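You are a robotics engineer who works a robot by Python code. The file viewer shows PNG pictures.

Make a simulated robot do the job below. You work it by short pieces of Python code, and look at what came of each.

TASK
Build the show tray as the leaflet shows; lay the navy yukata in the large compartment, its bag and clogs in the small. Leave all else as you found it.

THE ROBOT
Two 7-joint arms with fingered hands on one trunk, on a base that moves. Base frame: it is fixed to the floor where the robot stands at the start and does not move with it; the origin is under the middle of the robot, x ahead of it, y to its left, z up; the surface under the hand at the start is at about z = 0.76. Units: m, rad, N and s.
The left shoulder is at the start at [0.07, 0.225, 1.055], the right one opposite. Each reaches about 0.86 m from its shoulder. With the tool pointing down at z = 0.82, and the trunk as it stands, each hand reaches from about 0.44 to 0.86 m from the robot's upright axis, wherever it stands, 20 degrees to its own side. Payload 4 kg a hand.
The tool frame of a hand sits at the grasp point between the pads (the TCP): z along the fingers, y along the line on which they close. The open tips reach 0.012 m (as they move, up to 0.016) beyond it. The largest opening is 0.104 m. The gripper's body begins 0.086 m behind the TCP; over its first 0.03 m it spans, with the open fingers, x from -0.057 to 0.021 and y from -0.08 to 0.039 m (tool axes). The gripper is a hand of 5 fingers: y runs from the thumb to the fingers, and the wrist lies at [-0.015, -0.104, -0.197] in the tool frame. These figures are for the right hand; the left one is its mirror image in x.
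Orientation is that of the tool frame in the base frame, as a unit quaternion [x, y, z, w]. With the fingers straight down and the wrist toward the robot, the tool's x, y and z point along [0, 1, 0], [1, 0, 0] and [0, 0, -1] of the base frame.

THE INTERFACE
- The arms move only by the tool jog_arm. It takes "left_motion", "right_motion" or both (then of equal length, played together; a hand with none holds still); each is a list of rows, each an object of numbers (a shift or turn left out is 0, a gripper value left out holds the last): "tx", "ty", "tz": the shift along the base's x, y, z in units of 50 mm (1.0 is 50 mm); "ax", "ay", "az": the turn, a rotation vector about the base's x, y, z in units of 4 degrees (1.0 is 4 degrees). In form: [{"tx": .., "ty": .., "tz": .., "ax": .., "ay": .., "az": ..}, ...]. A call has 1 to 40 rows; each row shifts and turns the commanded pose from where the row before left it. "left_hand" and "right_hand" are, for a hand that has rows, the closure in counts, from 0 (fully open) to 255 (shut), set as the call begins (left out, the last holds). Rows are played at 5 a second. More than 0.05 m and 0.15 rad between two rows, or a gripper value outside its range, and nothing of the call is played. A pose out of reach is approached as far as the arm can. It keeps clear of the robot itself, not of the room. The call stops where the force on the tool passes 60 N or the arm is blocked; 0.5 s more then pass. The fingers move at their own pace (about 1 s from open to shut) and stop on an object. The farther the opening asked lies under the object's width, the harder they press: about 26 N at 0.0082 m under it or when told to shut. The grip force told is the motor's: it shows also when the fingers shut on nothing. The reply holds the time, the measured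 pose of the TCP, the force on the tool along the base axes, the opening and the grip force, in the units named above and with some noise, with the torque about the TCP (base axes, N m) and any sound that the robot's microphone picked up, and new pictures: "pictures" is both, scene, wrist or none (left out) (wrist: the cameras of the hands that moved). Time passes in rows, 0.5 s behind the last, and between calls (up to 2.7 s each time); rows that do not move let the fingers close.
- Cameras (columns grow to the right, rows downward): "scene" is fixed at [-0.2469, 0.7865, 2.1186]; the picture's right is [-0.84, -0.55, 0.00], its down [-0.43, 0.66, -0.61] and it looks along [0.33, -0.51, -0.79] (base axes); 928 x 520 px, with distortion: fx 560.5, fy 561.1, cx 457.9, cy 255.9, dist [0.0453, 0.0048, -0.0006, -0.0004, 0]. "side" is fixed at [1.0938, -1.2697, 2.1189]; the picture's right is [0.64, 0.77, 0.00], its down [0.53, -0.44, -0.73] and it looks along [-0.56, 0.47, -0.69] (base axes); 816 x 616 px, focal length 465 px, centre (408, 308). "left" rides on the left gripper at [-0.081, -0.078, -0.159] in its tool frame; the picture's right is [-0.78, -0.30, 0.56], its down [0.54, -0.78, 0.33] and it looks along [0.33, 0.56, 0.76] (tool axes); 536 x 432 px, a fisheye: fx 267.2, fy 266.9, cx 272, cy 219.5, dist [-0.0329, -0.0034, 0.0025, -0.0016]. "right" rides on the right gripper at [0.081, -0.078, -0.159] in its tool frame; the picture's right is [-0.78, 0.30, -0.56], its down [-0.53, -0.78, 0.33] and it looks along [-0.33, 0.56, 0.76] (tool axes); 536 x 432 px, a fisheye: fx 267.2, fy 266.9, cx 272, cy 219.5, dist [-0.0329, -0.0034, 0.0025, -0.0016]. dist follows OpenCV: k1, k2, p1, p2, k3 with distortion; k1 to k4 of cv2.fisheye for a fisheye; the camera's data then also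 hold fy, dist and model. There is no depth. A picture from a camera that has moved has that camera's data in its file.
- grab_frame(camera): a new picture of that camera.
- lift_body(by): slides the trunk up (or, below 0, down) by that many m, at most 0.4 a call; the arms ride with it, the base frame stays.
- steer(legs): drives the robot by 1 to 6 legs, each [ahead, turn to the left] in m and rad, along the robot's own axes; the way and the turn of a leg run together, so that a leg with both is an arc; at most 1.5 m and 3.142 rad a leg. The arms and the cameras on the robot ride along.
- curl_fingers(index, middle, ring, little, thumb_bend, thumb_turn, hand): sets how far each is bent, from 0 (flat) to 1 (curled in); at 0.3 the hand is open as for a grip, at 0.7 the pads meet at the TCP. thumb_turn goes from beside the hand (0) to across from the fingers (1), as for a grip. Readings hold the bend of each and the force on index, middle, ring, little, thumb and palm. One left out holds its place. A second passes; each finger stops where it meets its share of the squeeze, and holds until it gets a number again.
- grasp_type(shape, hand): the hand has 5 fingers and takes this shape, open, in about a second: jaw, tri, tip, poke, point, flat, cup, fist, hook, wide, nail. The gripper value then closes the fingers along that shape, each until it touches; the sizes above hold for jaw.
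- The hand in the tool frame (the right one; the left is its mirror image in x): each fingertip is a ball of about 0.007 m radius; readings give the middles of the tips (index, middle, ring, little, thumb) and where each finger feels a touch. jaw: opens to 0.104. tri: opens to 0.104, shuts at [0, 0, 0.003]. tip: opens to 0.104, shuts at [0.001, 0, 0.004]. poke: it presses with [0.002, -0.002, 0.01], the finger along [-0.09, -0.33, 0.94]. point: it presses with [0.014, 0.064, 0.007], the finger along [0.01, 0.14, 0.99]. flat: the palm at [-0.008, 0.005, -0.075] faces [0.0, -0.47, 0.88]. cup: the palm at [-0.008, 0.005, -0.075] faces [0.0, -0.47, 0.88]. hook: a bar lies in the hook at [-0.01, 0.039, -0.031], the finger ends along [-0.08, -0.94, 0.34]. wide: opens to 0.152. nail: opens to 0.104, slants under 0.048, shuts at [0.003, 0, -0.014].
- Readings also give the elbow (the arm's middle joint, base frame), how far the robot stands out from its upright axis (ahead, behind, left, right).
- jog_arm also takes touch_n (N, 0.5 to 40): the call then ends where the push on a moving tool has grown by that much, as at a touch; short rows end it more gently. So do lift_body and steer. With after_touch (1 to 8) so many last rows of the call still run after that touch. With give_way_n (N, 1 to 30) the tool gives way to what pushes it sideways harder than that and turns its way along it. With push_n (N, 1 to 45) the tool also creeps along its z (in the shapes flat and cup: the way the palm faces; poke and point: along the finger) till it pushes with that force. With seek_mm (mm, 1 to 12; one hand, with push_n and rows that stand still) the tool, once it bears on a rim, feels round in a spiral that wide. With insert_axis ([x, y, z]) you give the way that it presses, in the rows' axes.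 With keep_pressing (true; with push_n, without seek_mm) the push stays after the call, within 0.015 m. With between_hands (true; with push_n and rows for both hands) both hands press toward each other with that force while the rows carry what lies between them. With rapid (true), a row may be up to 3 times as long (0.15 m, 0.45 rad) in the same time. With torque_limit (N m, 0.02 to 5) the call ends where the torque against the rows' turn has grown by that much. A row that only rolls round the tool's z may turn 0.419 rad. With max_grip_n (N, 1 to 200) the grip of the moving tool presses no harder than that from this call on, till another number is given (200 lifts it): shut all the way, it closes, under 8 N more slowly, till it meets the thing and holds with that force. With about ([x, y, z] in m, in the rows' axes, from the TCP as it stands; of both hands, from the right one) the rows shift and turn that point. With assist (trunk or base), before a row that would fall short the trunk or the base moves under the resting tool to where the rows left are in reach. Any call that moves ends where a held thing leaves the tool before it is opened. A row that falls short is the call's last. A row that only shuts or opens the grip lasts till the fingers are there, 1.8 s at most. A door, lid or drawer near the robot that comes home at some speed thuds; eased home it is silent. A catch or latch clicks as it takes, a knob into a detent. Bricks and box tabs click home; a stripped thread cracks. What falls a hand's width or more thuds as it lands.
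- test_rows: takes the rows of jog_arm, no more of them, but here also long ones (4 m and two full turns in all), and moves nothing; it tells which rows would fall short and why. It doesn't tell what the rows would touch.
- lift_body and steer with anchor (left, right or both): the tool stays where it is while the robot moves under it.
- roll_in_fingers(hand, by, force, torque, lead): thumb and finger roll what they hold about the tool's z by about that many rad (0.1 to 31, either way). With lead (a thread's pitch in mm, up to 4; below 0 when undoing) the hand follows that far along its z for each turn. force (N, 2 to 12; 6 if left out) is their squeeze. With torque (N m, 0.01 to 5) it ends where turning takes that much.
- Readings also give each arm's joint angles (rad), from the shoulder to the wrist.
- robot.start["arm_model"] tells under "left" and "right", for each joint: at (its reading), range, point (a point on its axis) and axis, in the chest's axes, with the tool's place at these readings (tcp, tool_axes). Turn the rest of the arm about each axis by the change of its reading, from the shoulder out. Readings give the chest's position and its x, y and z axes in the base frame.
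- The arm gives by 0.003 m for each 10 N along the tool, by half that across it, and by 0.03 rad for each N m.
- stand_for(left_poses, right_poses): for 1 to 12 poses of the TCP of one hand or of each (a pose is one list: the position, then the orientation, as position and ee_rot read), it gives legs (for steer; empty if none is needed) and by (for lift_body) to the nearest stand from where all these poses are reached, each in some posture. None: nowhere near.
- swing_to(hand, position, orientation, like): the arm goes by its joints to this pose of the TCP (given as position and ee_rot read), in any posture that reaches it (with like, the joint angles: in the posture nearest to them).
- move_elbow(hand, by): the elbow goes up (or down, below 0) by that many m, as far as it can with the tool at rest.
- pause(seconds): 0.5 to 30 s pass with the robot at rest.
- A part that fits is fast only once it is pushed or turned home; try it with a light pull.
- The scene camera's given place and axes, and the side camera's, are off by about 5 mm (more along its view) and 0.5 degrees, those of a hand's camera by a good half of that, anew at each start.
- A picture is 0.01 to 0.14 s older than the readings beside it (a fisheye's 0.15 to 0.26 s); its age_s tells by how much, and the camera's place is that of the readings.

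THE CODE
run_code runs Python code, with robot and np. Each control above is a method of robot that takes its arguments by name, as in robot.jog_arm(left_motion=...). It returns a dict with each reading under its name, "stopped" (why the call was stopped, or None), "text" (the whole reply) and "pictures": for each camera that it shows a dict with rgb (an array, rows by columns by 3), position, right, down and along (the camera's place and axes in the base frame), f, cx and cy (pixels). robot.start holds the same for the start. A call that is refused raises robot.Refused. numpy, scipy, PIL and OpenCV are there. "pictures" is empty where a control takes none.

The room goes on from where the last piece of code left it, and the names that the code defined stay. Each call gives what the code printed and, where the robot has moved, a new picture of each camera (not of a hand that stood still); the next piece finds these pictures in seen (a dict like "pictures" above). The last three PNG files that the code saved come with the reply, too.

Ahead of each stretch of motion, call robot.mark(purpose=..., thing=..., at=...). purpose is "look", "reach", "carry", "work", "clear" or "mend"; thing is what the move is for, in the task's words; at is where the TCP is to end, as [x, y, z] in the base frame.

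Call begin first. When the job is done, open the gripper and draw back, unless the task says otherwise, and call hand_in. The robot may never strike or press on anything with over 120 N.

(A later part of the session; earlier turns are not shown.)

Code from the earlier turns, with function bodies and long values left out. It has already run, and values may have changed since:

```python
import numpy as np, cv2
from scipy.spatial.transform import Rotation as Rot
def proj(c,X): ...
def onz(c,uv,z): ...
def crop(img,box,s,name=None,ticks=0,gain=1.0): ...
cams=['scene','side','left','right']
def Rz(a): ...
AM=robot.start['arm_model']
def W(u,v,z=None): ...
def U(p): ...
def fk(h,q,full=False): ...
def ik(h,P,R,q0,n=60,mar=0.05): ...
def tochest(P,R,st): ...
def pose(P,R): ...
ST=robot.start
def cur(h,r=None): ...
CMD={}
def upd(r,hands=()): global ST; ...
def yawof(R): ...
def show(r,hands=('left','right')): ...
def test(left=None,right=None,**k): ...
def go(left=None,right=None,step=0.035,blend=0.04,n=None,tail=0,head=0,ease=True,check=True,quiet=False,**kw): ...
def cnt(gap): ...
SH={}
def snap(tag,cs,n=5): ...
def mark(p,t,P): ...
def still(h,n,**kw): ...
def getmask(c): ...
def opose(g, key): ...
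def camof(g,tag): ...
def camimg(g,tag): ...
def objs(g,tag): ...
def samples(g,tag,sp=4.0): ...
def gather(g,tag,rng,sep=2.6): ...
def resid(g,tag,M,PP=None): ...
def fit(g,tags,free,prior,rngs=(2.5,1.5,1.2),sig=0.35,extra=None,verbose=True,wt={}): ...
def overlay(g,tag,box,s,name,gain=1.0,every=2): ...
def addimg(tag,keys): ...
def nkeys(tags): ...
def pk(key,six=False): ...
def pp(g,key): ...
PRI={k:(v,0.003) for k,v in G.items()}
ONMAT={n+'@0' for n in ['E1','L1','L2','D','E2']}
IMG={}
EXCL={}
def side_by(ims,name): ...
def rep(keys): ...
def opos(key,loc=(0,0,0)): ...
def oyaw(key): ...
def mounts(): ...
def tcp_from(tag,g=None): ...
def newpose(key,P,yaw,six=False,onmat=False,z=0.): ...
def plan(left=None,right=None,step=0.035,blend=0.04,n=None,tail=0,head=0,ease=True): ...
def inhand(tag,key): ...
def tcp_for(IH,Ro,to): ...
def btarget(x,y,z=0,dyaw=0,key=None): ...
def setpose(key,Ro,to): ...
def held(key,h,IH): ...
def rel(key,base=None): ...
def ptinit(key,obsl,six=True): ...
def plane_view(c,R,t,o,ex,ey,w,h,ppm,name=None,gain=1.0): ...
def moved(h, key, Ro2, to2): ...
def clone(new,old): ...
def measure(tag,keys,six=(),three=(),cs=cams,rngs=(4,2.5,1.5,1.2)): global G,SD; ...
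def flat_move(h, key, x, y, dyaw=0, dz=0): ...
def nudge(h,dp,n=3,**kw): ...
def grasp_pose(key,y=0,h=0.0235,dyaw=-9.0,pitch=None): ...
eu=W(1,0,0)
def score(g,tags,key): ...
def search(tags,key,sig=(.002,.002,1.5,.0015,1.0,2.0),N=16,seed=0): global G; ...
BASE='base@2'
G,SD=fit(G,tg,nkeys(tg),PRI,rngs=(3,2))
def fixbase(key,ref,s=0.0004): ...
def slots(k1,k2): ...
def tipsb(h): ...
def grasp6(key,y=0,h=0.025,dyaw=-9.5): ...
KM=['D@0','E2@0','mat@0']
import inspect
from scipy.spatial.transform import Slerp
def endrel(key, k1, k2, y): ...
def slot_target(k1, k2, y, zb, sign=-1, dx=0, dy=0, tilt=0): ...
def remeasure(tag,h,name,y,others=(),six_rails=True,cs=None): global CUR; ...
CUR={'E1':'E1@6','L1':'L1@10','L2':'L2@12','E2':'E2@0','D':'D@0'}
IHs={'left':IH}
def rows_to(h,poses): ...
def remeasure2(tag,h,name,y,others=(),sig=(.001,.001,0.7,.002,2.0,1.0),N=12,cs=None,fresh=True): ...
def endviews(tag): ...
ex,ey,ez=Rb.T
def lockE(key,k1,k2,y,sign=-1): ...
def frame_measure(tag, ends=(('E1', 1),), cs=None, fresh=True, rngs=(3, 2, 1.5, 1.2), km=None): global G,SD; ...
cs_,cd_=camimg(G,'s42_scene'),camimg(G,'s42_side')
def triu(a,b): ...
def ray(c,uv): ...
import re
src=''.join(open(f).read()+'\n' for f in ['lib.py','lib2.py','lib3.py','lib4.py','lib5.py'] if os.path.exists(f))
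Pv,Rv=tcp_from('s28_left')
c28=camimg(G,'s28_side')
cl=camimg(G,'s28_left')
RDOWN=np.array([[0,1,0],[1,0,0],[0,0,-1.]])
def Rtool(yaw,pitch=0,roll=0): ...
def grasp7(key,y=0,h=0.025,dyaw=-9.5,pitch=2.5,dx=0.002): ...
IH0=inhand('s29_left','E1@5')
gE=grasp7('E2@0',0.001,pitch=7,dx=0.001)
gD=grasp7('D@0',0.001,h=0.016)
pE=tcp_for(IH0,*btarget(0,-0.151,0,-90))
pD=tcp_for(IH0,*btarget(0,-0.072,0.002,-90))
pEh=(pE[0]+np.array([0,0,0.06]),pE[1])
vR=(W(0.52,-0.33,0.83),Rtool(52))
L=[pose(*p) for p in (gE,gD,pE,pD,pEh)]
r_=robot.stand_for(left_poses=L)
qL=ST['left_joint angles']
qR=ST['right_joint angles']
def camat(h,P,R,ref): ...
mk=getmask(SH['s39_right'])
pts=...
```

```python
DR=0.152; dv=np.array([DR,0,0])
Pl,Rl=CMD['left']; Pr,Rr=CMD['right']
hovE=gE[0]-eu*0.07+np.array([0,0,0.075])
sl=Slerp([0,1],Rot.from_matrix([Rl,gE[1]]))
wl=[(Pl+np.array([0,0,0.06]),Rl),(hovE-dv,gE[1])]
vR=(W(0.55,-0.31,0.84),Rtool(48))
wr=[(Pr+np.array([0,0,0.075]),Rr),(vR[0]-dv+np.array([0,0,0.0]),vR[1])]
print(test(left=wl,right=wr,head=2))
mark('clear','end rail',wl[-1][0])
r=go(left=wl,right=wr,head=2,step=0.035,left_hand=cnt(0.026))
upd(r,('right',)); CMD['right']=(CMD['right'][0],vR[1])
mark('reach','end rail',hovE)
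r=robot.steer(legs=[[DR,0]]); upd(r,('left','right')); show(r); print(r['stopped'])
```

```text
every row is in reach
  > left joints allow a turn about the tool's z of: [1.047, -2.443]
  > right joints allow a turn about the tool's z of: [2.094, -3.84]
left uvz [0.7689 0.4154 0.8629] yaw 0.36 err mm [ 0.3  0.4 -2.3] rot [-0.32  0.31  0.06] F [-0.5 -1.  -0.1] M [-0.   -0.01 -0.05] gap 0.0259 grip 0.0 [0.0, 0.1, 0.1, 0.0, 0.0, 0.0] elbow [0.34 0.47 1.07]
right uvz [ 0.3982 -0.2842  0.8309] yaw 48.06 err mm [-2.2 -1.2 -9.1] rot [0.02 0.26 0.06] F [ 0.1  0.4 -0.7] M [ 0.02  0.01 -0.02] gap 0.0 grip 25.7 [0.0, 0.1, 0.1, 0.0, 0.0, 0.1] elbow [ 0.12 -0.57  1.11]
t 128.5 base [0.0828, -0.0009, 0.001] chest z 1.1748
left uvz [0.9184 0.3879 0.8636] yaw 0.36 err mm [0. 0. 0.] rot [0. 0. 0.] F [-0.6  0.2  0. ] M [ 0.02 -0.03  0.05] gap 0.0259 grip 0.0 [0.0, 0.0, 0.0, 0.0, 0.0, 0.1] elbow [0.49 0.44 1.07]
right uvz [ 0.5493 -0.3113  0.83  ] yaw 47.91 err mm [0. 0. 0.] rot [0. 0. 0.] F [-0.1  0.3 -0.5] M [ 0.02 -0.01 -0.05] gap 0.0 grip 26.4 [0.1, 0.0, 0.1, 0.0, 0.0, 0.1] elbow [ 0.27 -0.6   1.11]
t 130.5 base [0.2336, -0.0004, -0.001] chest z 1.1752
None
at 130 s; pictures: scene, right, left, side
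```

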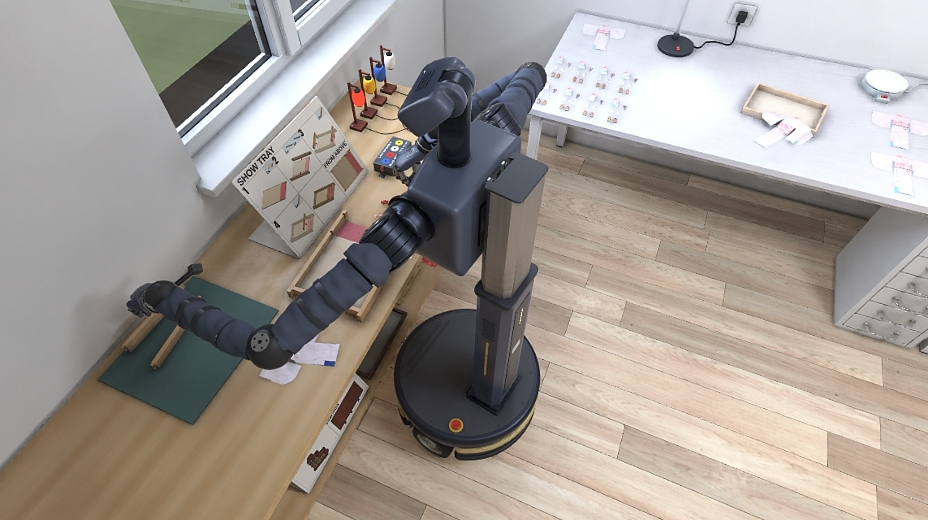

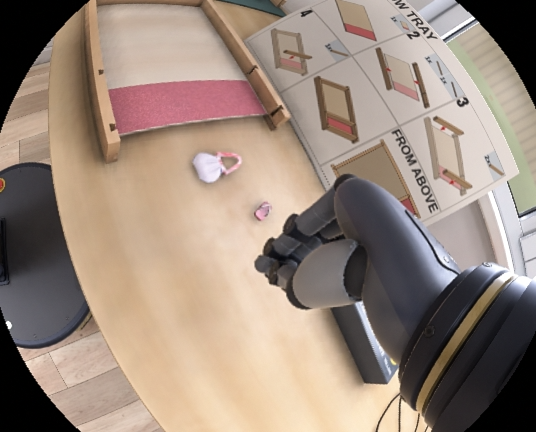

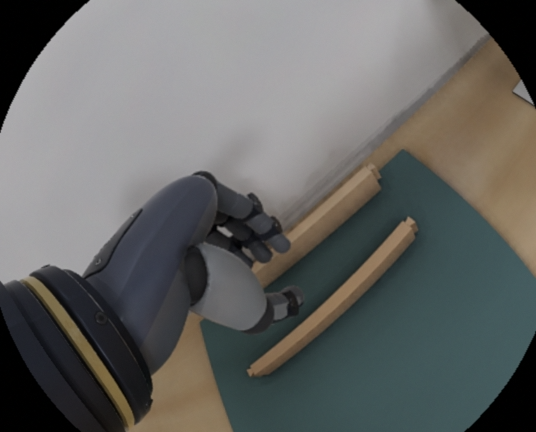

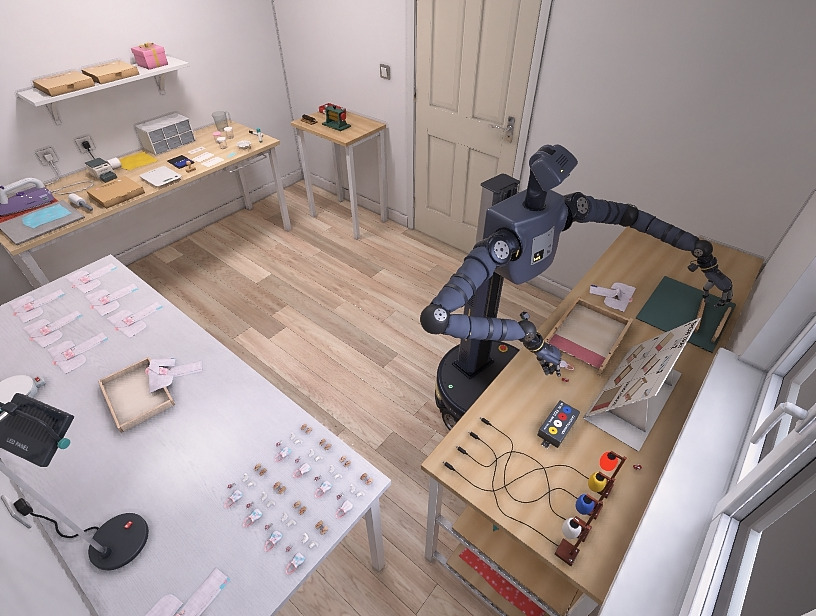

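```python
snap('s43',cams,5)
ks=KM+[BASE,CUR['L2'],CUR['L1'],CUR['E1']]
for c in cams: addimg('s43_'+c,ks)
for h in('left','right'):
    for i in range(6): PRI['s43_%s.n%d'%(h,i)]=(0,0.002 if i<3 else 0.004)
EXCL['s43_scene']=[(290,225,420,330)]
measure('s43',ks,rngs=(5,3,2,1.5))
overlay(G,'s43_left',(200,120,450,400),3.5,'a.png'); overlay(G,'s43_right',(60,0,330,240),4,'b.png')
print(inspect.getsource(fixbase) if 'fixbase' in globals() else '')
```

```text
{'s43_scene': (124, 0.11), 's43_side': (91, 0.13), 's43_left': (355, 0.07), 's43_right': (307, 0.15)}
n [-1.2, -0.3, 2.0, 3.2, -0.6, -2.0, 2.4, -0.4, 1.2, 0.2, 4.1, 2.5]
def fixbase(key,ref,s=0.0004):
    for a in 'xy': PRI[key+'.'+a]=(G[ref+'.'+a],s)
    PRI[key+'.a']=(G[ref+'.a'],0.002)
at 130 s; pictures: a.png, b.png
```

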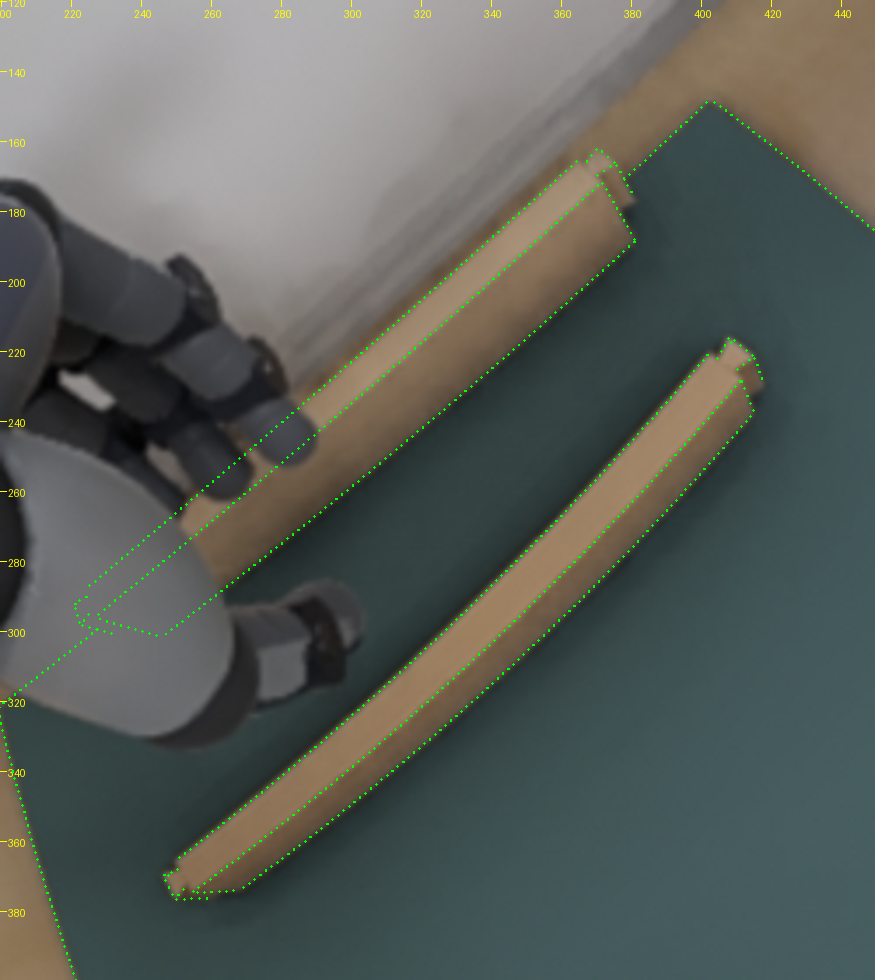

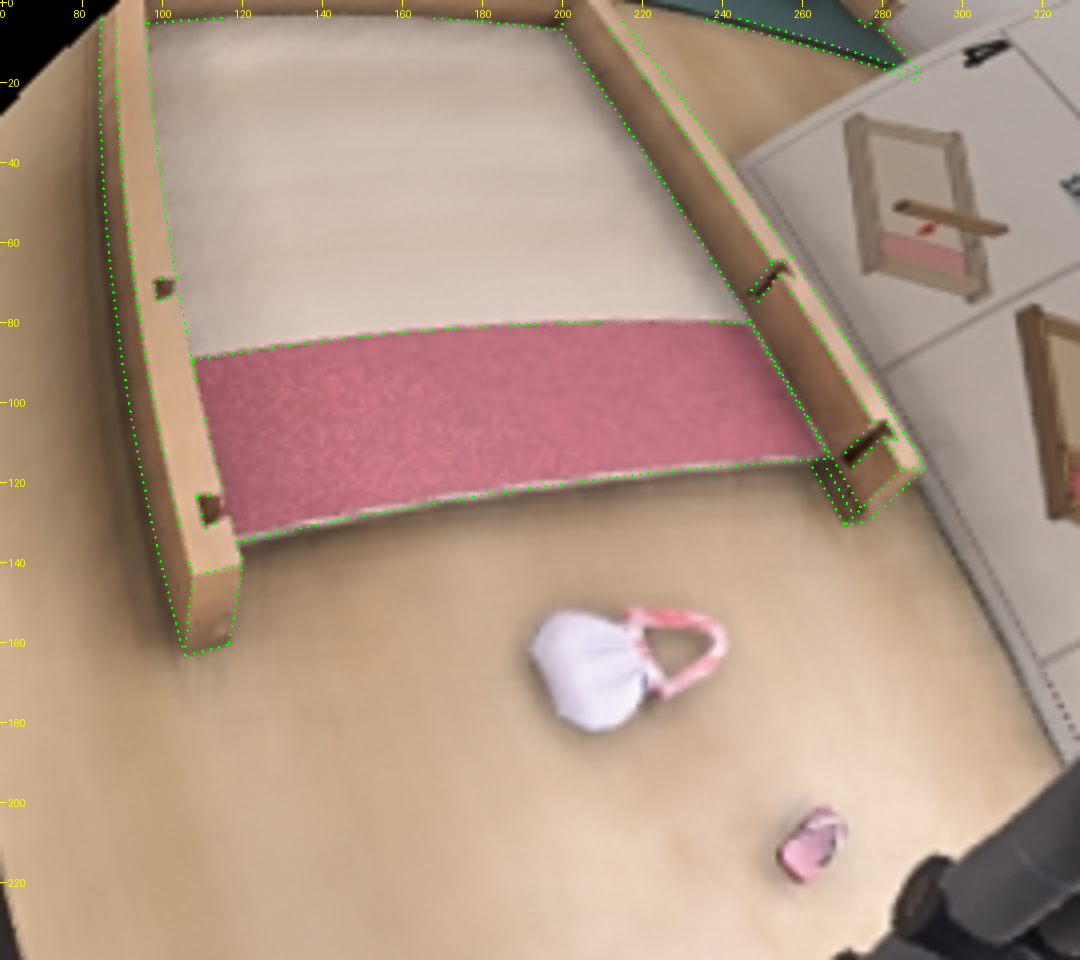

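```python
Pv,Rv=tcp_from('s43_left'); off=Pv-cur('left')[0]; print('vision-reading',off*1000, np.degrees(Rot.from_matrix(Rv@cur('left')[1].T).as_rotvec()))
Pv2,_=tcp_from('s43_right'); print((Pv2-cur('right')[0])*1000)
CMD['left']=(cur('left')[0]+np.array([0,0,0.001]),gE[1]); CMD['right']=(cur('right')[0],vR[1])
hv=gE[0]+np.array([0,0,0.028])-eu*0.002
w=[(hv+np.array([0,0,0.015])-eu*0.015,gE[1]),(hv,gE[1])]
print(test(left=w+[gE]))
mark('reach','end rail',gE[0])
r=go(left=w,step=0.025,tail=2)
snap('s44',['left','side','scene'],5)
for c in ['left','side','scene']: addimg('s44_'+c,KM)
for i in range(6): PRI['s44_left.n%d'%i]=(0,0.002 if i<3 else 0.004)
measure('s44',KM,cs=['left','side','scene'],rngs=(5,3,2,1.5))
Pv,Rv=tcp_from('s44_left'); print(U(Pv),U(gE[0]),U(CMD['left'][0]))
overlay(G,'s44_left',(170,120,450,400),3.5,'a.png'); crop(SH['s44_side'],(680,260,760,360),9,'b.png',10,1.5)
```

```text
vision-reading [ 0.8716  1.451  -0.8562] [0.081  0.1898 0.0051]
[ 2.0089 -0.2707  2.1632]
every row is in reach
  > left joints allow a turn about the tool's z of: [0.349, -1.571]
left uvz [0.9874 0.388  0.8171] yaw 0.28 err mm [ 1.2  0.  -1.1] rot [-0.41  0.25 -0.03] F [-0.9 -0.4 -0.1] M [0.06 0.01 0.01] gap 0.0259 grip 0.1 [0.1, 0.0, 0.0, 0.1, 0.0, 0.0] elbow [0.56 0.37 1.04]
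t 132.2 base [0.2336, -0.0004, -0.001] chest z 1.1754
{'s44_left': (404, 0.07), 's44_side': (27, 0.1), 's44_scene': (112, 0.11)}
n [-1.8, 1.4, 0.1, 4.7, -1.5, -2.2]
[0.9865 0.3894 0.817 ] [0.9882 0.3879 0.7902] [0.9862 0.3879 0.8182]
at 132 s; pictures: scene, left, side, a.png, b.png
```

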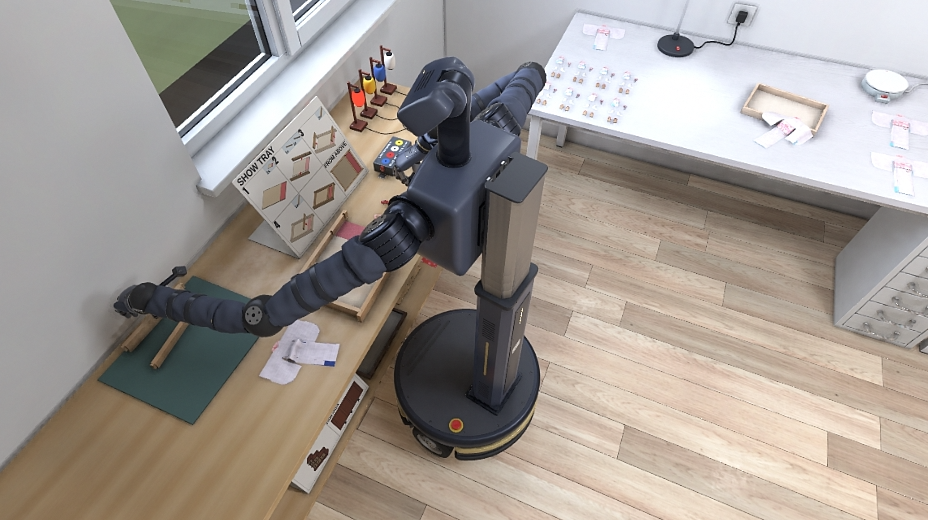

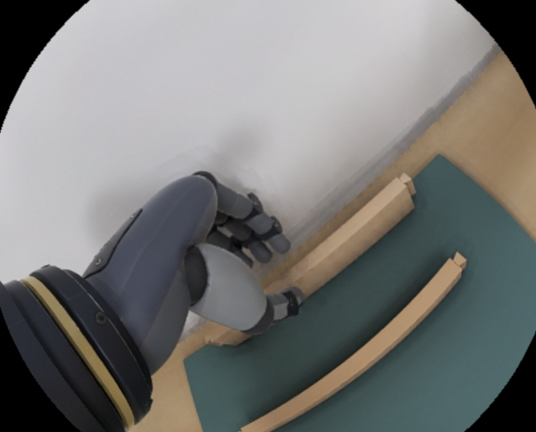

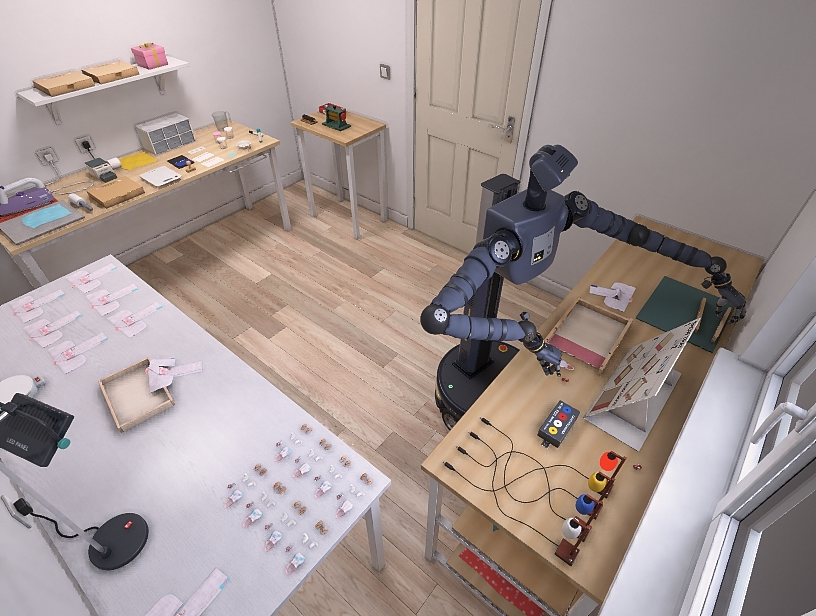

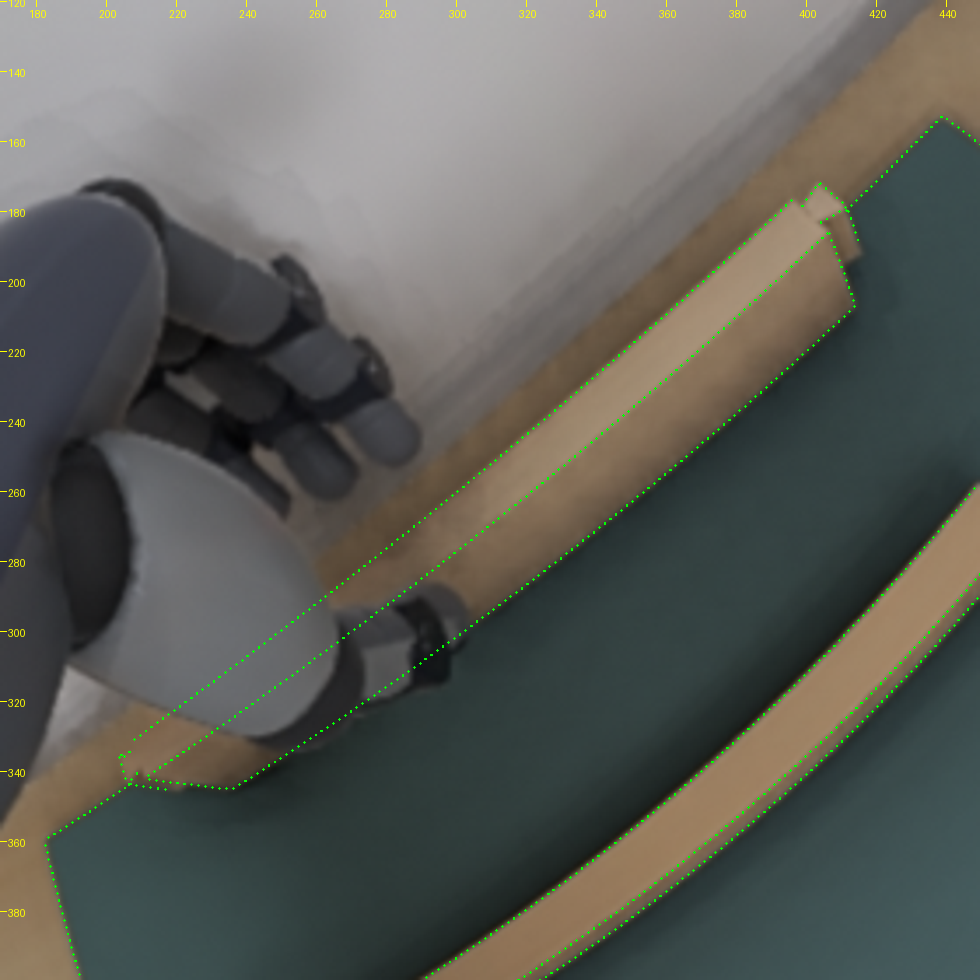

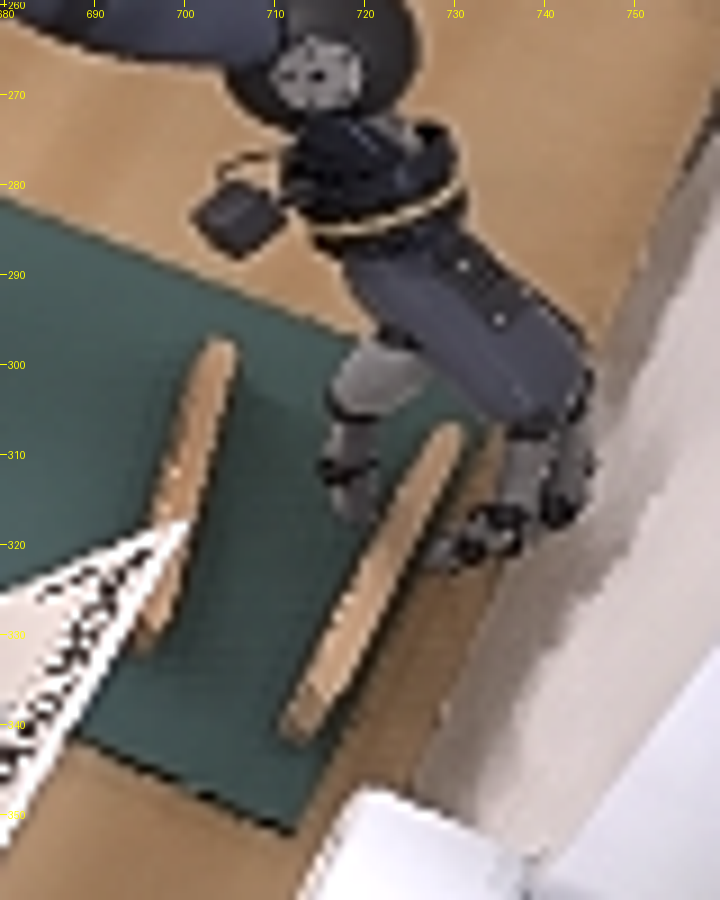

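```python
Pc=CMD['left'][0]+(gE[0]-Pv)
r=go(left=[(Pc,gE[1])],n=3,tail=1,check=False)
r=still('left',4,left_hand=255)
cs3=['left','side','scene']
snap('s45',cs3,5)
clone('E2@1','E2@0'); 
for a,v in(('z',0.),('rx',0.),('ry',0.)): G.setdefault('E2@1.'+a,v)
print('E2@1' in ONMAT, pp(G,'E2@1'))
KM=['D@0','mat@0']
for c in cs3: addimg('s45_'+c,KM)
for i in range(6): PRI['s45_left.n%d'%i]=(0,0.002 if i<3 else 0.004)
measure('s45',KM,cs=cs3,rngs=(4,2,1.5))
for c in cs3: IMG['s45_'+c]=KM+['E2@1']
held('E2@1','left',IH0)
search(['s45_'+c for c in cs3],'E2@1',N=12)
measure('s45',KM+['E2@1'],six=['E2@1'],cs=cs3,rngs=(2,1.5,1.2))
print(pp(G,'E2@1')); IH=inhand('s45_left','E2@1'); print(IH[0]*1000,np.degrees(Rot.from_matrix(IH[1]@IH0[1].T).as_rotvec()))
overlay(G,'s45_left',(170,130,440,370),4,'a.png')
```

```text
> left joints allow a turn about the tool's z of: [0.175, 0.0]
left uvz [0.9892 0.3856 0.7894] yaw 0.28 err mm [ 1.3 -0.8 -1.9] rot [-0.41  0.25 -0.03] F [ 0.6 -0.2  0.4] M [ 0.02 -0.01 -0.01] gap 0.0259 grip 0.1 [0.0, 0.0, 0.0, 0.1, 0.0, 0.1] elbow [0.57 0.36 1.03]
t 133.2 base [0.2336, -0.0004, -0.001] chest z 1.1754
  > left joints allow a turn about the tool's z of: [0.175, 0.0]
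left uvz [0.9867 0.3878 0.7895] yaw 0.36 err mm [-1.3  1.4 -1.8] rot [-0.32  0.31  0.06] F [ 0.1  0.3 -0.3] M [ 0.02 -0.02  0.02] gap 0.0027 grip 26.2 [16.7, 5.0, 2.1, 0.0, 23.9, 0.0] elbow [0.57 0.36 1.03]
t 135.1 base [0.2336, -0.0004, -0.001] chest z 1.1754
True E2@1 u 0.9872 v 0.3870 yaw 9.83 z 0.0000 rx 0.00 ry 0.00
{'s45_left': (283, 0.09), 's45_side': (28, 0.13), 's45_scene': (95, 0.11)}
n [-1.9, 0.8, -0.3, 3.2, -1.5, -1.8]
scores [32, 19, 18, 18, 17, 17, 17, 16, 16, 15, 15, 15]
{'s45_left': (292, 0.09), 's45_side': (39, 0.11), 's45_scene': (101, 0.16)}
n [-1.9, 0.9, -0.4, 2.5, -1.2, -1.7]
E2@1 u 0.9886 v 0.3829 yaw 16.72 z 0.0000 rx 5.10 ry 2.87
[-5.3043 -0.9023 24.7905] [ 7.7755  3.7125 -6.7008]
at 135 s; pictures: scene, left, side, a.png
```

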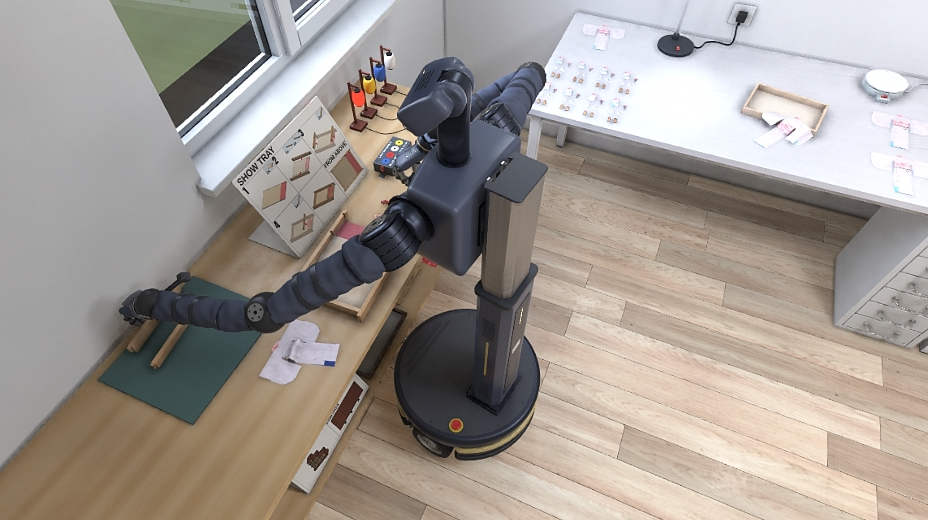

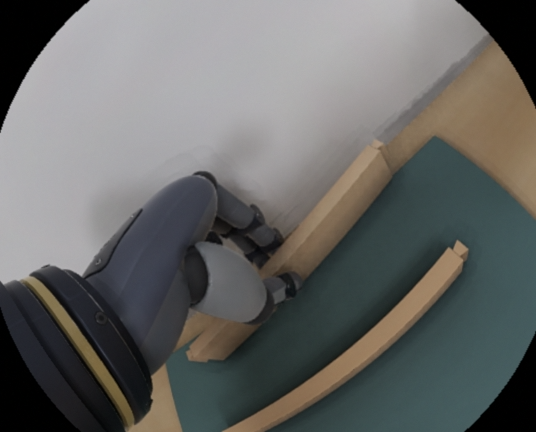

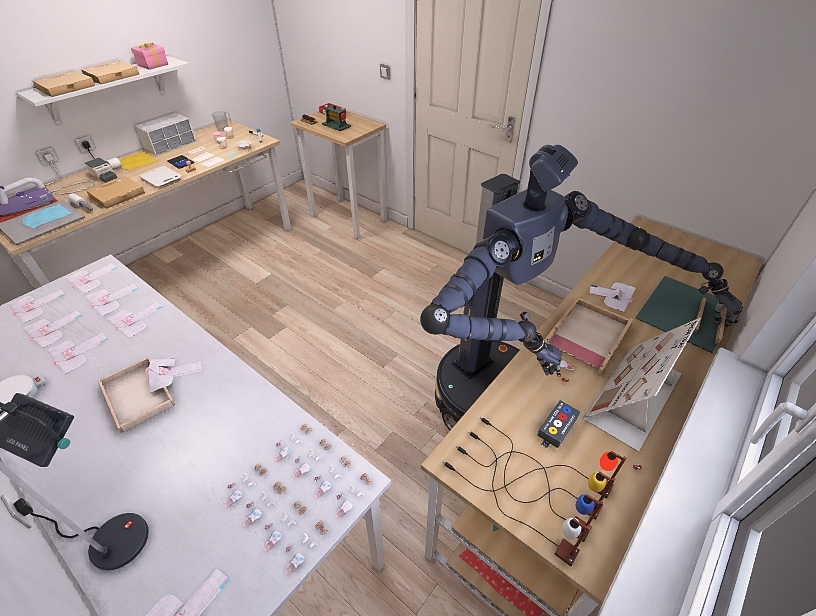

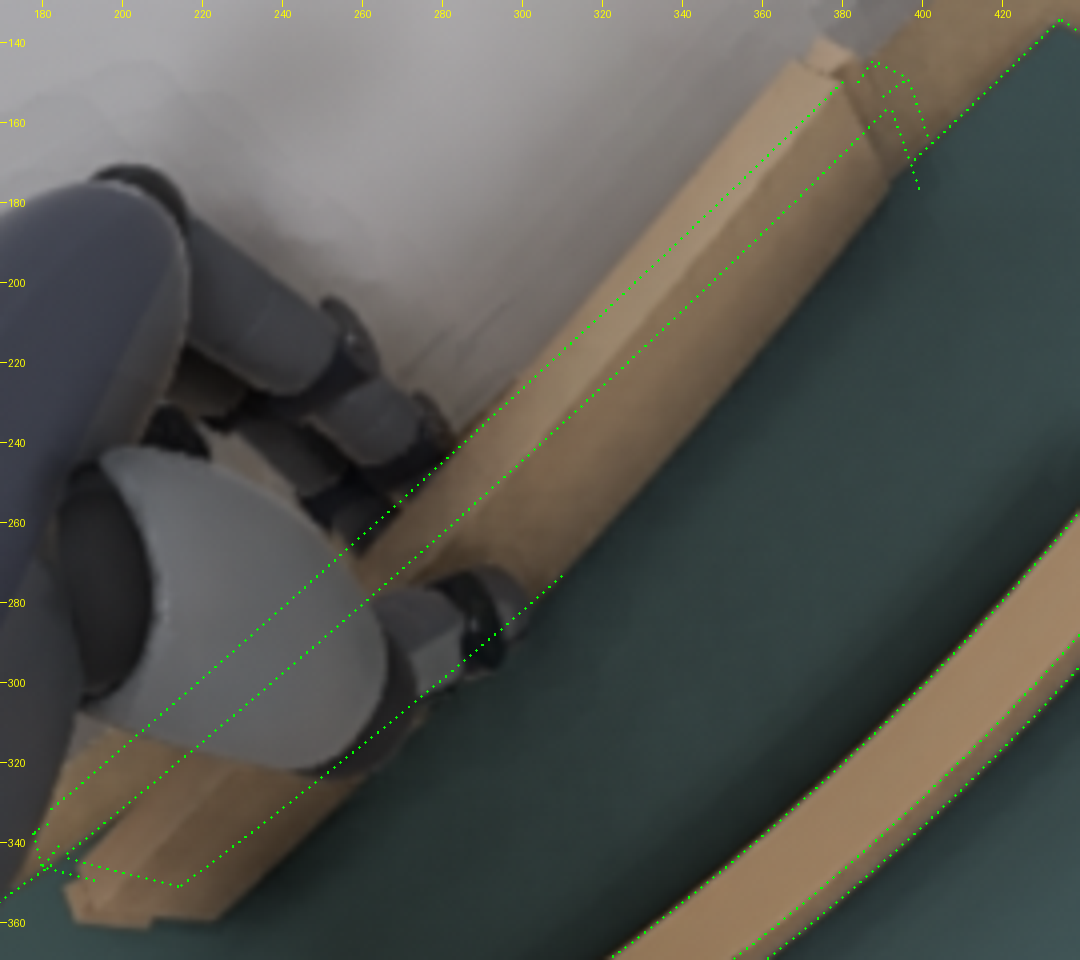

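```python
t2,L2_,H_=G['th']/2,G['Le']/2,G['H']
ptinit('E2@1',[('s45_left',(t2,-L2_,H_),(367.5,144.5)),('s45_left',(-t2,-L2_,H_),(379.5,150)),('s45_left',(-t2,-L2_,0),(392,175.5)),('s45_left',(-t2,L2_,0),(224,359.5)),('s45_left',(-t2,L2_,H_),(197,356))])
print(pp(G,'E2@1'))
search(['s45_'+c for c in cs3],'E2@1',sig=(.001,.001,0.7,.001,0.7,2),N=10)
measure('s45',KM+['E2@1'],six=['E2@1'],cs=cs3,rngs=(2,1.5,1.2))
print(pp(G,'E2@1')); IH=inhand('s45_left','E2@1'); print(IH[0]*1000,np.degrees(Rot.from_matrix(IH[1]@IH0[1].T).as_rotvec()))
overlay(G,'s45_left',(170,130,440,370),4,'a.png'); overlay(G,'s45_side',(680,260,760,360),9,'b.png',1.5)
print(ST['left_fingertips'],ST['left_touch'])
```

```text
pt res [ 0.  -0.2  0.3 -0.2 -0.4  0.5  1.1 -0.3 -1.   0.2]
E2@1 u 0.9897 v 0.3838 yaw 21.50 z -0.0023 rx 1.36 ry -0.19
scores [139, 139, 139, 138, 138, 138, 138, 138, 138, 138]
{'s45_left': (415, 0.09), 's45_side': (41, 0.19), 's45_scene': (111, 0.16)}
n [-1.9, 0.8, -0.4, 3.1, -1.6, -1.9]
E2@1 u 0.9874 v 0.3859 yaw 19.74 z 0.0011 rx -0.59 ry -0.92
[-2.4873 -2.4861 23.5233] [  2.7854  -0.7242 -10.109 ]
[[-0.005, 0.0103, 0.0047], [0.01, 0.0071, 0.0025], [0.0272, 0.0022, 0.0006], [0.043, 0.005, -0.0122], [-0.0039, -0.0112, 0.0026]] [[-0.0066, 0.0069, 0.0039], [0.009, 0.0023, 0.0032], [0.0263, -0.0024, -0.0005], None, [-0.0018, -0.0075, 0.0036]]
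at 135 s; pictures: a.png, b.png
```

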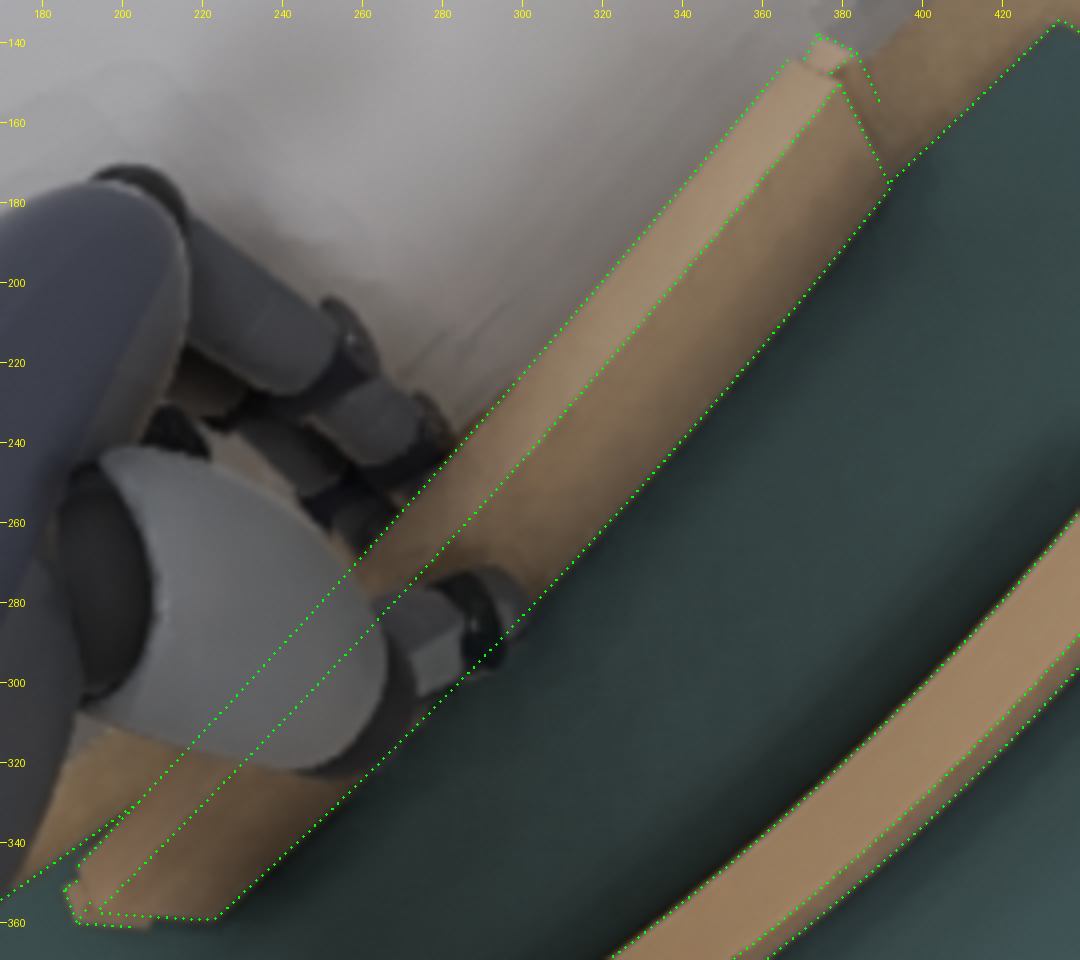

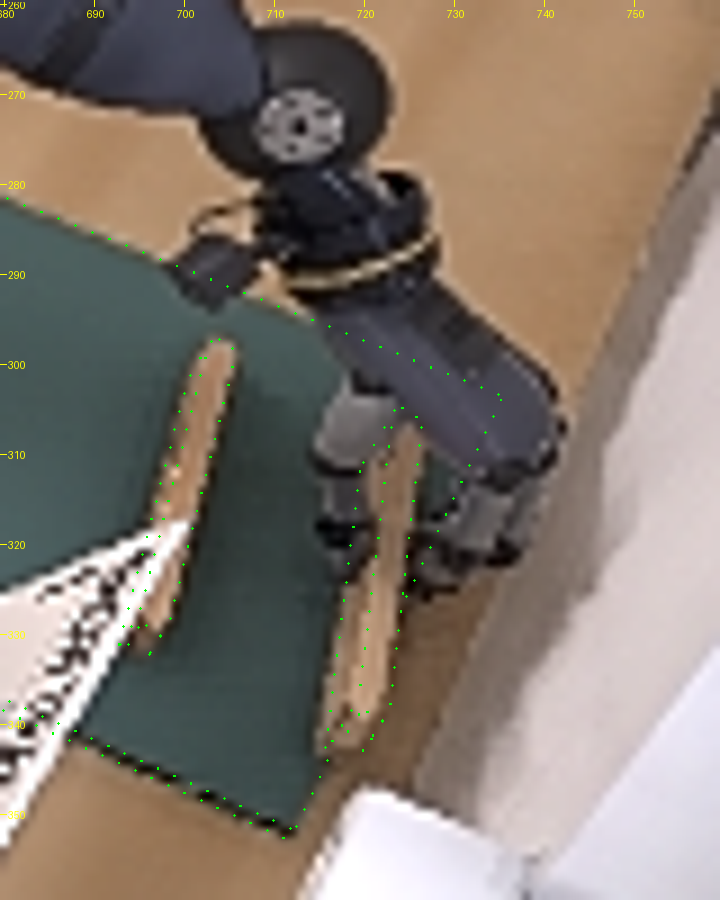

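```python
ONMAT_=ONMAT
IHs['left']=IH
Ro,to=slot_target(CUR['L1'],CUR['L2'],-G['se'],0.010,dx=0.0005,tilt=-1.0)
Pt,Rt=tcp_for(IH,Ro,to); Pt=Pt-off
Pa,Ra=CMD['left']; sl=Slerp([0,1],Rot.from_matrix([Ra,Rt]))
way=[(Pa+ez*0.045-eu*0.008,Ra),(W(0.86,0.36,0.86),sl(0.2).as_matrix()),(W(0.64,0.16,0.865),sl(0.8).as_matrix()),(Pt+ez*0.025+ey*0.02,Rt),(Pt,Rt)]
print(U(Pt),yawof(Rt)); t=test(left=way); print(t)
if 'every row' in t:
    mark('carry','end rail',Pt)
    r=go(left=way,tail=3,step=0.035,blend=0.06)
    clone('E2@2','E2@1'); 
    try: ONMAT.discard('E2@2')
    except AttributeError: ONMAT.remove('E2@2')
    CUR['E2']='E2@2'
```

```text
[ 0.595  -0.1457  0.8281] -97.40323656015156
every row is in reach
  > left joints allow a turn about the tool's z of: [2.967, -2.094]
left uvz [ 0.5956 -0.1445  0.8275] yaw -97.08 err mm [ 0.6  1.2 -0.6] rot [0.35 0.21 0.3 ] F [-0.2 -0.3 -1. ] M [-0.    0.03  0.  ] gap 0.0021 grip 25.9 [15.1, 5.1, 6.7, 0.0, 26.9, 0.1] elbow [0.55 0.25 0.93]
t 141.8 base [0.2336, -0.0004, -0.001] chest z 1.1731
at 142 s; pictures: scene, left, side
```

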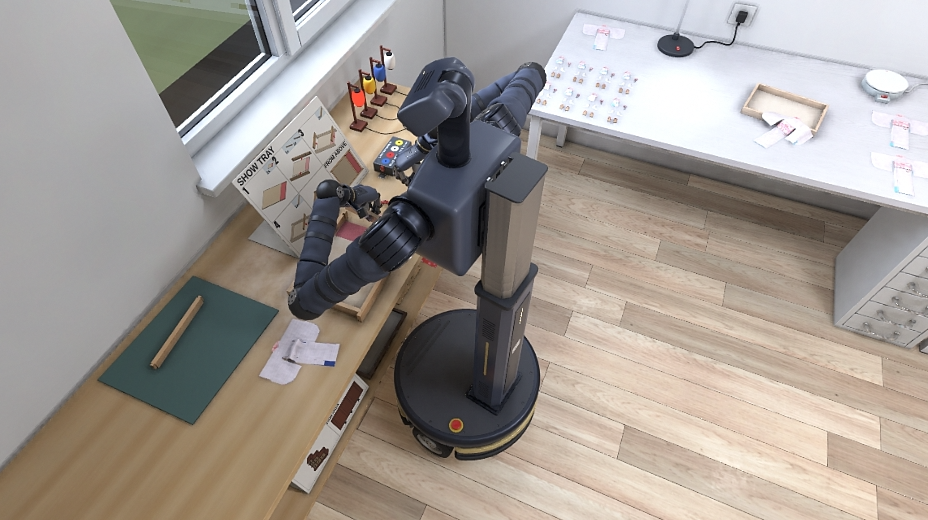

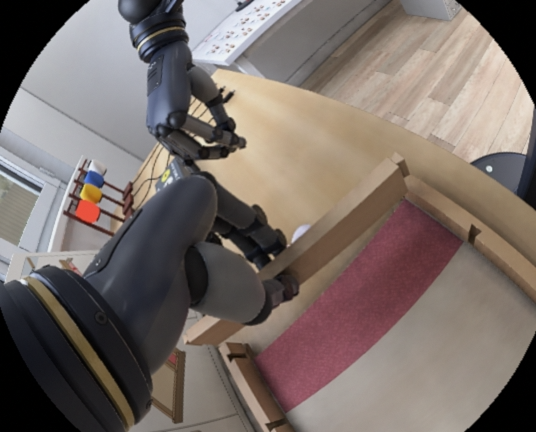

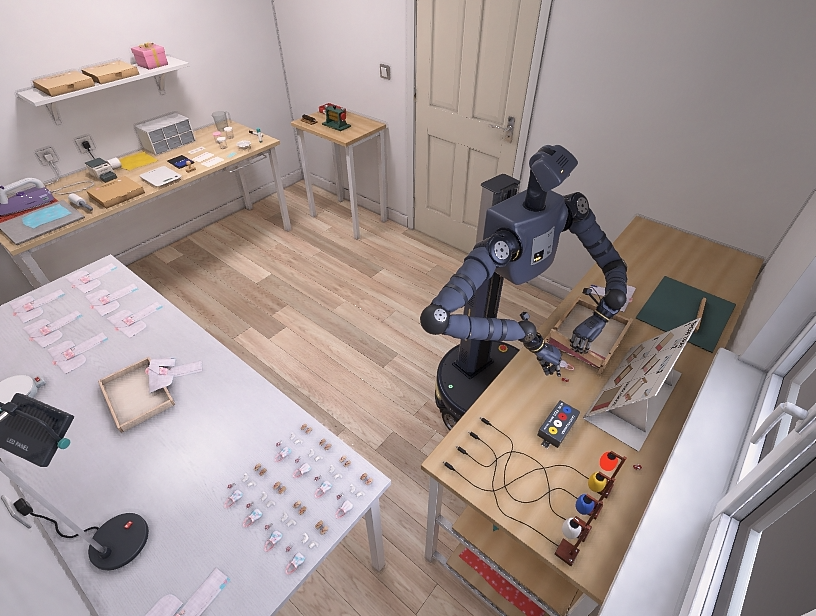

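```python
IHs['left']=IH0
def wide_n(tag,hs=('left','right')):
    for h in hs:
        for i in range(6): PRI['%s_%s.n%d'%(tag,h,i)]=(0,0.002 if i<3 else 0.004)
def rm3(tag,h,name,y,others=(),sig=(.001,.001,0.7,.002,1.0,1.0),N=8,cs=('side','left','right','scene'),fresh=True,base=False):
    global BASE
    cs=list(cs)
    if fresh: snap(tag,cs,5)
    new={}
    for nme in (name,'L1','L2'):
        o=CUR[nme]; k='%s@%s'%(nme,tag)
        if k!=o: clone(k,o)
        new[nme]=k
    CUR.update(new)
    ks=list(KM)+[BASE]+[CUR[o] for o in others]+[new['L2'],new['L1'],new[name]]
    for c in cs:
        if tag+'_'+c not in IMG: addimg(tag+'_'+c,ks)
    wide_n(tag,[c for c in cs if c in('left','right')])
    EXCL[tag+'_scene']=[(285,190,430,330)]
    measure(tag,ks[:-1],cs=cs,rngs=(4,2.5,1.5))
    Pv,Rv=tcp_from(tag+'_'+h); setpose(new[name],Rv@IHs[h][1],Pv+Rv@IHs[h][0])
    for c in cs: IMG[tag+'_'+c]=ks
    search([tag+'_'+c for c in cs],new[name],sig,N)
    measure(tag,ks,six=list(new.values()),cs=cs,rngs=(2,1.5,1.2,1.2))
    for k in new.values(): rel(k)
    IHs[h]=inhand(tag+'_'+h,new[name])
    return endrel(new[name],new['L1'],new['L2'],y)
o=rm3('s46','left','E2',-G['se'],others=['E1'],sig=(.002,.002,1.5,.002,1.0,2.0),N=12)
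slots(CUR['L1'],CUR['L2'])
overlay(G,'s46_left',(160,130,520,432),3.2,'a.png'); overlay(G,'s46_right',(60,0,330,240),4,'b.png')
```

```text
{'s46_side': (95, 0.13), 's46_left': (270, 0.11), 's46_right': (248, 0.15), 's46_scene': (149, 0.11)}
n [-1.0, 2.0, 1.0, -0.4, 3.0, -0.9, 2.2, -0.5, -2.7, 1.8, 3.3, 3.1]
scores [204, 204, 204, 204, 204, 204, 204, 204, 203, 170, 150, 137]
{'s46_side': (87, 0.08), 's46_left': (412, 0.09), 's46_right': (339, 0.15), 's46_scene': (149, 0.1)}
n [-1.3, 1.9, -0.1, -0.5, 4.2, 0.9, 1.4, -0.6, -2.6, 1.1, 1.0, 2.5]
E2@s46 rel. base mm [   0.65 -151.08   46.51] rot deg [ -0.4   -1.53 -99.16]
L1@s46 rel. base mm [110.46   0.72   1.18] rot deg [-0.31  0.77 -0.09]
L2@s46 rel. base mm [-112.03    0.25    1.78] rot deg [ 0.1  -0.48 -0.12]
body bottom back [ -0.28 -17.72  12.37] front [ 3.5  16.49  9.96]
tenon bottom back [ -0.42 -17.42  25.9 ] front [ 3.36 16.78 23.49]
right back [ 104.69 -150.1    35.6 ] front [-106.62 -150.83   35.1 ] span 211.31 dy 0.73
div back [104.81 -71.01  35.17] front [-106.46  -71.74   35.24] span 211.27 dy 0.73
left back [105.13 151.92  33.98] front [-106.    151.2    35.63] span 211.13 dy 0.72
at 142 s; pictures: a.png, b.png
```

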